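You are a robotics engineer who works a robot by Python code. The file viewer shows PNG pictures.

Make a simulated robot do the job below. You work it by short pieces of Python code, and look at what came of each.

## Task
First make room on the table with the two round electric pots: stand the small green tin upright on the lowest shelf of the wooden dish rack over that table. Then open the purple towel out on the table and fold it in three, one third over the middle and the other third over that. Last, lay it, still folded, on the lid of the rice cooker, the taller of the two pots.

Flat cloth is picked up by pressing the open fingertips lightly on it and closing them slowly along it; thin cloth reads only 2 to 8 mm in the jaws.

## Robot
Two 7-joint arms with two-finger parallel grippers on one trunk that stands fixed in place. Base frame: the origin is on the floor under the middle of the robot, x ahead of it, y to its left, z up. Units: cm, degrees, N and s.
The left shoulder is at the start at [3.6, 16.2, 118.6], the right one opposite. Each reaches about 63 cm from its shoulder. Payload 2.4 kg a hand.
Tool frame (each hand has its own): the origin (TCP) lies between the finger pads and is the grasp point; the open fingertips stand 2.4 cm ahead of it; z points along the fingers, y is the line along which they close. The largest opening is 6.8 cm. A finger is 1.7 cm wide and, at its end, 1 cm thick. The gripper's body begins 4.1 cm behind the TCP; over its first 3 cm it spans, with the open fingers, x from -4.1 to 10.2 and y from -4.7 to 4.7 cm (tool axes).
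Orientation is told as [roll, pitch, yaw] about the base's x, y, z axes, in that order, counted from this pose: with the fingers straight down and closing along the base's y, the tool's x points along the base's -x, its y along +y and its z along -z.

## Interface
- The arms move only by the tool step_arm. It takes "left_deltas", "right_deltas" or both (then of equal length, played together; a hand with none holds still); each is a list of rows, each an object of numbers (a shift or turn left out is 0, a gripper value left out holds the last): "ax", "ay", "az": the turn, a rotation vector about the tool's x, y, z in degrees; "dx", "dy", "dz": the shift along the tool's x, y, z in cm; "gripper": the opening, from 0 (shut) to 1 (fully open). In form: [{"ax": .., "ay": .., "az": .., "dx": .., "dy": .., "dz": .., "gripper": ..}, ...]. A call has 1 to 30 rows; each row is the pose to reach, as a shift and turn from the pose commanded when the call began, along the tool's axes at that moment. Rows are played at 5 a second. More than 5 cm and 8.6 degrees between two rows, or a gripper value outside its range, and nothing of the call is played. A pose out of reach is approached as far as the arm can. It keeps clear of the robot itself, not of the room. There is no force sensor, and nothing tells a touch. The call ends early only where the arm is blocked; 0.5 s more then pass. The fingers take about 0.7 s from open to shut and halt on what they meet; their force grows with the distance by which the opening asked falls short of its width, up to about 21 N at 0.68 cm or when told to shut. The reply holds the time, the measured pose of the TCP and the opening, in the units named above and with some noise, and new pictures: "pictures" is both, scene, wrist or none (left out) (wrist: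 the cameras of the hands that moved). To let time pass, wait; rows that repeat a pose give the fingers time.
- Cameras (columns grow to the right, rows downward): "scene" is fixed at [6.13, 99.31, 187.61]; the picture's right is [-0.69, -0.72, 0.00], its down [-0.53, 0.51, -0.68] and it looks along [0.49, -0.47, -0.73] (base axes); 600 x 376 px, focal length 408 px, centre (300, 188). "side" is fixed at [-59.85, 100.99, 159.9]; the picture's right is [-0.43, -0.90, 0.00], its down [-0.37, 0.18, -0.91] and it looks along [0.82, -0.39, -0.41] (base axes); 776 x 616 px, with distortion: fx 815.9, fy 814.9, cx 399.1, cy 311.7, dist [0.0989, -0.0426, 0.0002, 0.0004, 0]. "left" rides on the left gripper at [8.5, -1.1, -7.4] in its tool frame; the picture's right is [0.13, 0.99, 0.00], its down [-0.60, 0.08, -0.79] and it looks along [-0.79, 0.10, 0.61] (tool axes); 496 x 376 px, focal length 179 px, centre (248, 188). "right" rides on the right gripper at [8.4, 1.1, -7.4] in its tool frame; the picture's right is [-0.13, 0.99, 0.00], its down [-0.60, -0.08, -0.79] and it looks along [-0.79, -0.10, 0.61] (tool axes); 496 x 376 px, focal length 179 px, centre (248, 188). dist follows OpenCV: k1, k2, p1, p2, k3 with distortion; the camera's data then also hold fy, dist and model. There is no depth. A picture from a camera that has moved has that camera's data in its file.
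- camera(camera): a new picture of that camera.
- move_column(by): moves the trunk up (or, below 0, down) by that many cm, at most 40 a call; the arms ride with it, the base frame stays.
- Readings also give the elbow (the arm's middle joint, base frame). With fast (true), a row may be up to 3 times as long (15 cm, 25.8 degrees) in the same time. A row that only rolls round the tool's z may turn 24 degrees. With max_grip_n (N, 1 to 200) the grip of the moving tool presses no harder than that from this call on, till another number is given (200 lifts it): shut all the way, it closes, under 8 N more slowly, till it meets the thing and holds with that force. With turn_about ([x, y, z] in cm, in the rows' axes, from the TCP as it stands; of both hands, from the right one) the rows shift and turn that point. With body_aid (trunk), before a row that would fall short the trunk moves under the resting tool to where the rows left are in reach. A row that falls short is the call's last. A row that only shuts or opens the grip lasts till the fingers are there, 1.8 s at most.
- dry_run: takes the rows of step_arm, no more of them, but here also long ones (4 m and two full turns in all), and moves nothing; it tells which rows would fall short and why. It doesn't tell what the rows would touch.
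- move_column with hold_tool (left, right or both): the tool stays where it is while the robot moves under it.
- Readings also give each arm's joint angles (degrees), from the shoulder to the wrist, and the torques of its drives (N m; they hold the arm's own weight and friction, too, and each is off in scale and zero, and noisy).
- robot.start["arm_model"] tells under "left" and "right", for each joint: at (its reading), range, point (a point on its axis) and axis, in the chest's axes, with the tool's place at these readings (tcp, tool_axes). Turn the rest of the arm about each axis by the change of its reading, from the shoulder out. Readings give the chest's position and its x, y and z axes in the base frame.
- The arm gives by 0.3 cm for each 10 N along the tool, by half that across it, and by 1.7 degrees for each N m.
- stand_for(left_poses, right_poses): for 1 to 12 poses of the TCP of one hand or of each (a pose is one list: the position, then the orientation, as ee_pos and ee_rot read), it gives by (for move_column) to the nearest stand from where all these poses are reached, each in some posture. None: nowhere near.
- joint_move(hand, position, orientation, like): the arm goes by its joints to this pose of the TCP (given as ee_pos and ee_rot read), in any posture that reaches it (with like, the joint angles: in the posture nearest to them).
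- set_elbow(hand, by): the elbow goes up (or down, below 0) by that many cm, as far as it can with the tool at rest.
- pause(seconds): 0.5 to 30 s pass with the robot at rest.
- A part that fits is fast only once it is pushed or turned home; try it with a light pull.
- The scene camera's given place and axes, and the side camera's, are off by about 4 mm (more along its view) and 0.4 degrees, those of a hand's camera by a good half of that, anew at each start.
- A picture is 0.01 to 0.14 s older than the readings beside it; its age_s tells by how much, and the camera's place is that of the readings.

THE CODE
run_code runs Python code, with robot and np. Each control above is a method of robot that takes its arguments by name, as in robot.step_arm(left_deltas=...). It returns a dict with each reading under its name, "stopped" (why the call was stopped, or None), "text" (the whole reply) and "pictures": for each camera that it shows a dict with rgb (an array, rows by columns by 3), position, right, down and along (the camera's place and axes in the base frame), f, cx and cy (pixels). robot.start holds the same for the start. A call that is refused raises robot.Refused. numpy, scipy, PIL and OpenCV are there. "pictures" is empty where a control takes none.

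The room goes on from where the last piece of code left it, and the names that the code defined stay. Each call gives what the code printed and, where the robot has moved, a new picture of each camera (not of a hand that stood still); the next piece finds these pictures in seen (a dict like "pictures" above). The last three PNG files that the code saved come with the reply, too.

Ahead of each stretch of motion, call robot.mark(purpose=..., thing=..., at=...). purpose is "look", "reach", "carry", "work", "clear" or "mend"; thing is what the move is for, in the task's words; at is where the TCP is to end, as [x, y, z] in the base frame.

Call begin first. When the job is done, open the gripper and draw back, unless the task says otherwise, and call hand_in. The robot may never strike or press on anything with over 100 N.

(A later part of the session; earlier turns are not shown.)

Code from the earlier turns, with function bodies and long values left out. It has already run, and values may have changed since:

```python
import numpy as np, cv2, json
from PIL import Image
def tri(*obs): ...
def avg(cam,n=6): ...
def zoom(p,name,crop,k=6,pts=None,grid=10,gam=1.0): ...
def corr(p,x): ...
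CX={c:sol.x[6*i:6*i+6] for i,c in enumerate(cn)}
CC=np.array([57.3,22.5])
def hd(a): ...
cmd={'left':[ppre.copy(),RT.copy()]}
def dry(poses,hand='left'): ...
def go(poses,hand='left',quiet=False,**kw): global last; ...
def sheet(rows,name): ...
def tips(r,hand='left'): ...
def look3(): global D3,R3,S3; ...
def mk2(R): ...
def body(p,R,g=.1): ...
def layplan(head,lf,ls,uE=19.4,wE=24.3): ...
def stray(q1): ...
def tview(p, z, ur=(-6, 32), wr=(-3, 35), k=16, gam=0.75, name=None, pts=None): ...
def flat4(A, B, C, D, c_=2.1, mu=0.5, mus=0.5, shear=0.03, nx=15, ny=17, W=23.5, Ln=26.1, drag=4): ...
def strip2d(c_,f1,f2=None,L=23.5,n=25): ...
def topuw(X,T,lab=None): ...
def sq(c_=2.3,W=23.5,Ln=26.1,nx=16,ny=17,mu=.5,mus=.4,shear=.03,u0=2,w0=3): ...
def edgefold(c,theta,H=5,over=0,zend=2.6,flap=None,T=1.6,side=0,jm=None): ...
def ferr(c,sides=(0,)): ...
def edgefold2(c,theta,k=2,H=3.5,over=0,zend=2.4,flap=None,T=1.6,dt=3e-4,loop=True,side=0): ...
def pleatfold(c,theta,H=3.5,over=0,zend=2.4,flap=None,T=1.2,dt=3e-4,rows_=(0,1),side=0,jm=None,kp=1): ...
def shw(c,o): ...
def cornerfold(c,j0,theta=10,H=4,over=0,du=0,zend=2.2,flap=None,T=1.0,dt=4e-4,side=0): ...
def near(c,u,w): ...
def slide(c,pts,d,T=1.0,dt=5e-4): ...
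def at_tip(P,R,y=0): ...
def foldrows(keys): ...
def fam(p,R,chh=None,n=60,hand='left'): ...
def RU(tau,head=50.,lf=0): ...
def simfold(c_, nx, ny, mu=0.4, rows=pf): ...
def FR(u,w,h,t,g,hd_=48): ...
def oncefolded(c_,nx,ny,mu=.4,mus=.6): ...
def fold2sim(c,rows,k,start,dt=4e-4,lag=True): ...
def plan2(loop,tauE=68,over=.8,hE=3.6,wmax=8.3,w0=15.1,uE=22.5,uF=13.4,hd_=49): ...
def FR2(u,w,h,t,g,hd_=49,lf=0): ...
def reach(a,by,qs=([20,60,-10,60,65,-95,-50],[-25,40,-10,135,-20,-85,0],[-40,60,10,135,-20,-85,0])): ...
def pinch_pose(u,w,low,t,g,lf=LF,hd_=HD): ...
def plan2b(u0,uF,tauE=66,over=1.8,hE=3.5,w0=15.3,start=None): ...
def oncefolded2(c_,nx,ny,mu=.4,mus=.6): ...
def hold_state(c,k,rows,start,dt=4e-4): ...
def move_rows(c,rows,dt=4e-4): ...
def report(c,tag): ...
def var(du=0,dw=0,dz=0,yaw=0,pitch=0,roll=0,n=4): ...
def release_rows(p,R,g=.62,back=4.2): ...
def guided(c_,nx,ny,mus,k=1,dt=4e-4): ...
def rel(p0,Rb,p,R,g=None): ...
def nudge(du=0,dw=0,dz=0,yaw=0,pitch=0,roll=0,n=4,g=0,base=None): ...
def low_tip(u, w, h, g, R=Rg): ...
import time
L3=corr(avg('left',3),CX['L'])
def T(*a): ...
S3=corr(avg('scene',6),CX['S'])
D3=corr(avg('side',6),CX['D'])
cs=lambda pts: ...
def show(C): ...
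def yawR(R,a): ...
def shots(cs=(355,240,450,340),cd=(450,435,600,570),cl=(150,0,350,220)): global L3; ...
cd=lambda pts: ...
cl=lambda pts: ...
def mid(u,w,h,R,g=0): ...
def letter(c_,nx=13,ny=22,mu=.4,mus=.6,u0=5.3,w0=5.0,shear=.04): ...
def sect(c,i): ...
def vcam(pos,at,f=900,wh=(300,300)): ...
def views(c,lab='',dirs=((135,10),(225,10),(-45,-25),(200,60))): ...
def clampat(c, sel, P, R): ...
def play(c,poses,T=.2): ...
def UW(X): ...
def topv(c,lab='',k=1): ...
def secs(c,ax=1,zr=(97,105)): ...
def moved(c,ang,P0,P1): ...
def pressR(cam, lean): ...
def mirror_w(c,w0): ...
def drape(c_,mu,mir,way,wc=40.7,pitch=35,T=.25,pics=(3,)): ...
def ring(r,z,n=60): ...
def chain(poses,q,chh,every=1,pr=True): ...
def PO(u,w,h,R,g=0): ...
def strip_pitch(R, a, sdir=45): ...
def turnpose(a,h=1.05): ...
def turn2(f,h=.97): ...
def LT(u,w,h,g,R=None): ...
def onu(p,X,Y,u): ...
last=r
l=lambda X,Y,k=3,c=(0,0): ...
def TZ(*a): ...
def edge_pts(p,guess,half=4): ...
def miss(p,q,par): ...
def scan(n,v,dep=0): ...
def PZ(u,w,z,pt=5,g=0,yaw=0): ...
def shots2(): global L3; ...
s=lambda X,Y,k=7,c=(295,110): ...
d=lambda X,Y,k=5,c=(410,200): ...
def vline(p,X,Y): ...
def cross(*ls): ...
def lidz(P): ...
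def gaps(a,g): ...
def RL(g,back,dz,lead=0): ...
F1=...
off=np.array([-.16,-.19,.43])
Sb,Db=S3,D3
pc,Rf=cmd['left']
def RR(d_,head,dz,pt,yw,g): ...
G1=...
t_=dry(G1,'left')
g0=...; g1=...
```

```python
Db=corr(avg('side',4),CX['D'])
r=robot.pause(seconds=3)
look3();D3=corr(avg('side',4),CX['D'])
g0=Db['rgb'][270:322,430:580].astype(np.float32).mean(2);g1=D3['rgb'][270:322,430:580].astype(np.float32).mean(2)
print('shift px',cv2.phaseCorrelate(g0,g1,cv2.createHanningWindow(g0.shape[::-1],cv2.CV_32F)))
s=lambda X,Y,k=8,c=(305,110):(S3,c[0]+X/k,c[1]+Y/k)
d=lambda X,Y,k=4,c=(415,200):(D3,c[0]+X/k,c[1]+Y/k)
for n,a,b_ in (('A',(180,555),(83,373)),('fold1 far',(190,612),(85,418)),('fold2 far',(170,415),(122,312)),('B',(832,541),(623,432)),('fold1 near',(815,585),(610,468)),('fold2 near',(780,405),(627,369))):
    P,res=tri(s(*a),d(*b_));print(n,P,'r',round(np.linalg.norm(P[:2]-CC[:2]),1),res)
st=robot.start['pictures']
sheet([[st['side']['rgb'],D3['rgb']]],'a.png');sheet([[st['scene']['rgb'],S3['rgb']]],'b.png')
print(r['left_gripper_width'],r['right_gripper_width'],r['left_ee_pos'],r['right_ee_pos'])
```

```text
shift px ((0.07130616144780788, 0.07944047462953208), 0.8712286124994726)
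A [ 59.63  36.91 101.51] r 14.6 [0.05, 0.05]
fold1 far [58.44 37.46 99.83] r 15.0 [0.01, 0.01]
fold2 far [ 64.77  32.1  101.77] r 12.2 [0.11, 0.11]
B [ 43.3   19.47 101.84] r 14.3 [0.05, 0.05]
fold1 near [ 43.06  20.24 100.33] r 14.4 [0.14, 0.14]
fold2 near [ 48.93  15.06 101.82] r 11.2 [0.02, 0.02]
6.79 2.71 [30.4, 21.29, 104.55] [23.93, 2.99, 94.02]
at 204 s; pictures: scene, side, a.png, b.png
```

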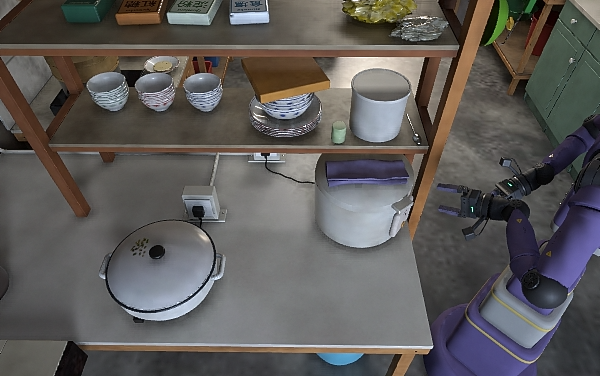

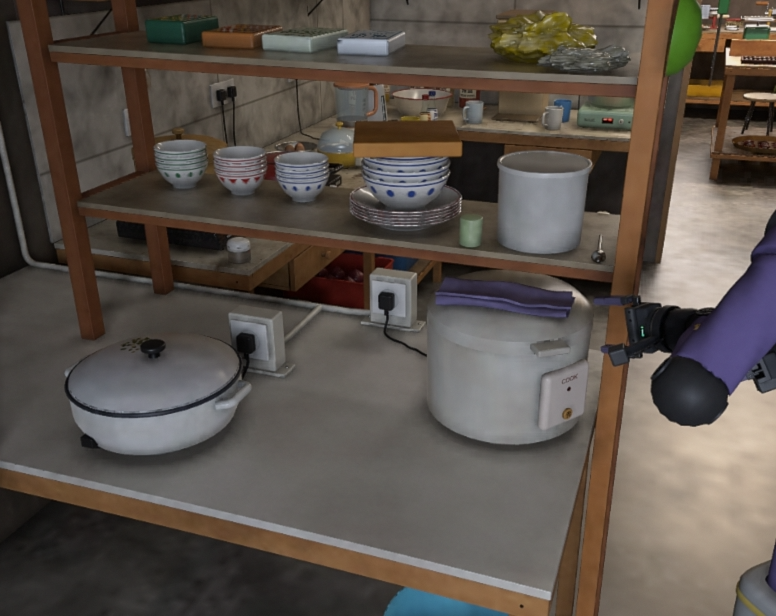

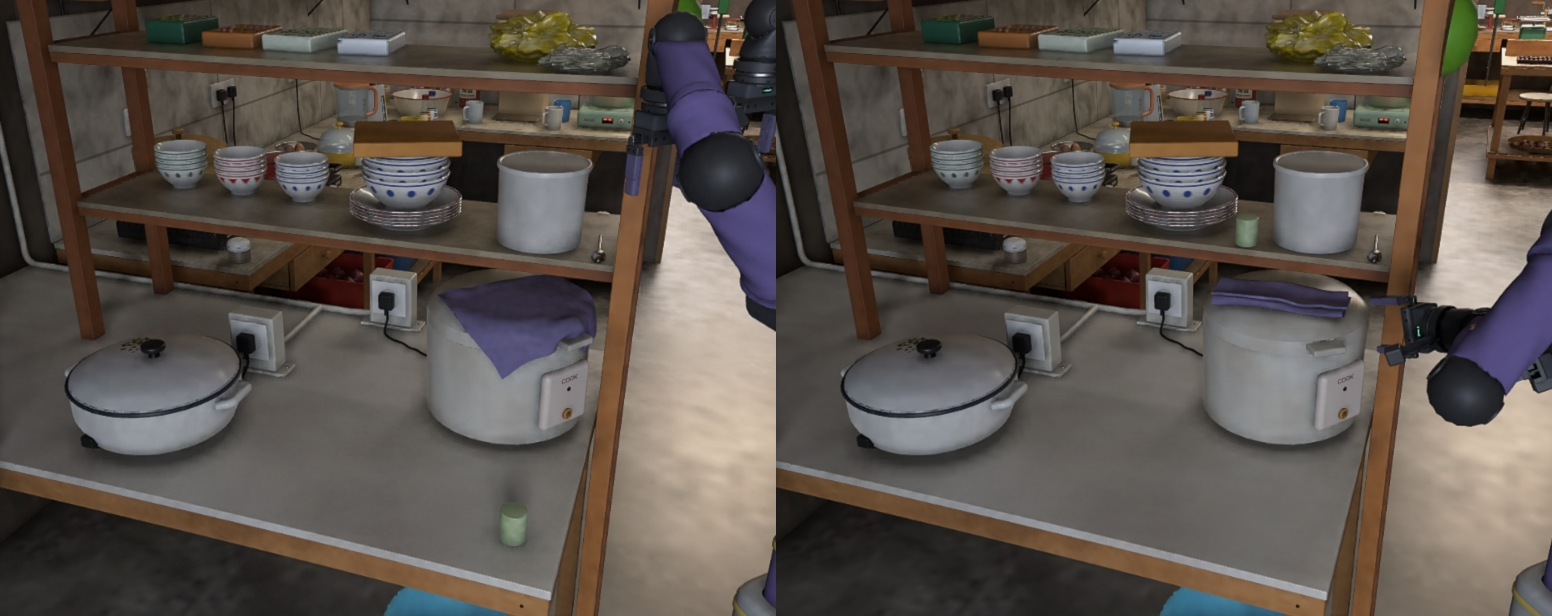

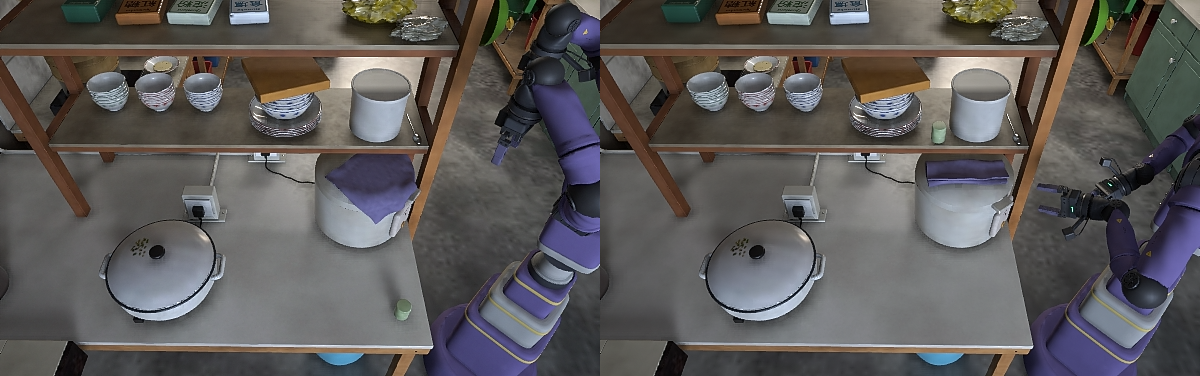

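Request:
hand_in()

```text
Handed in.
```

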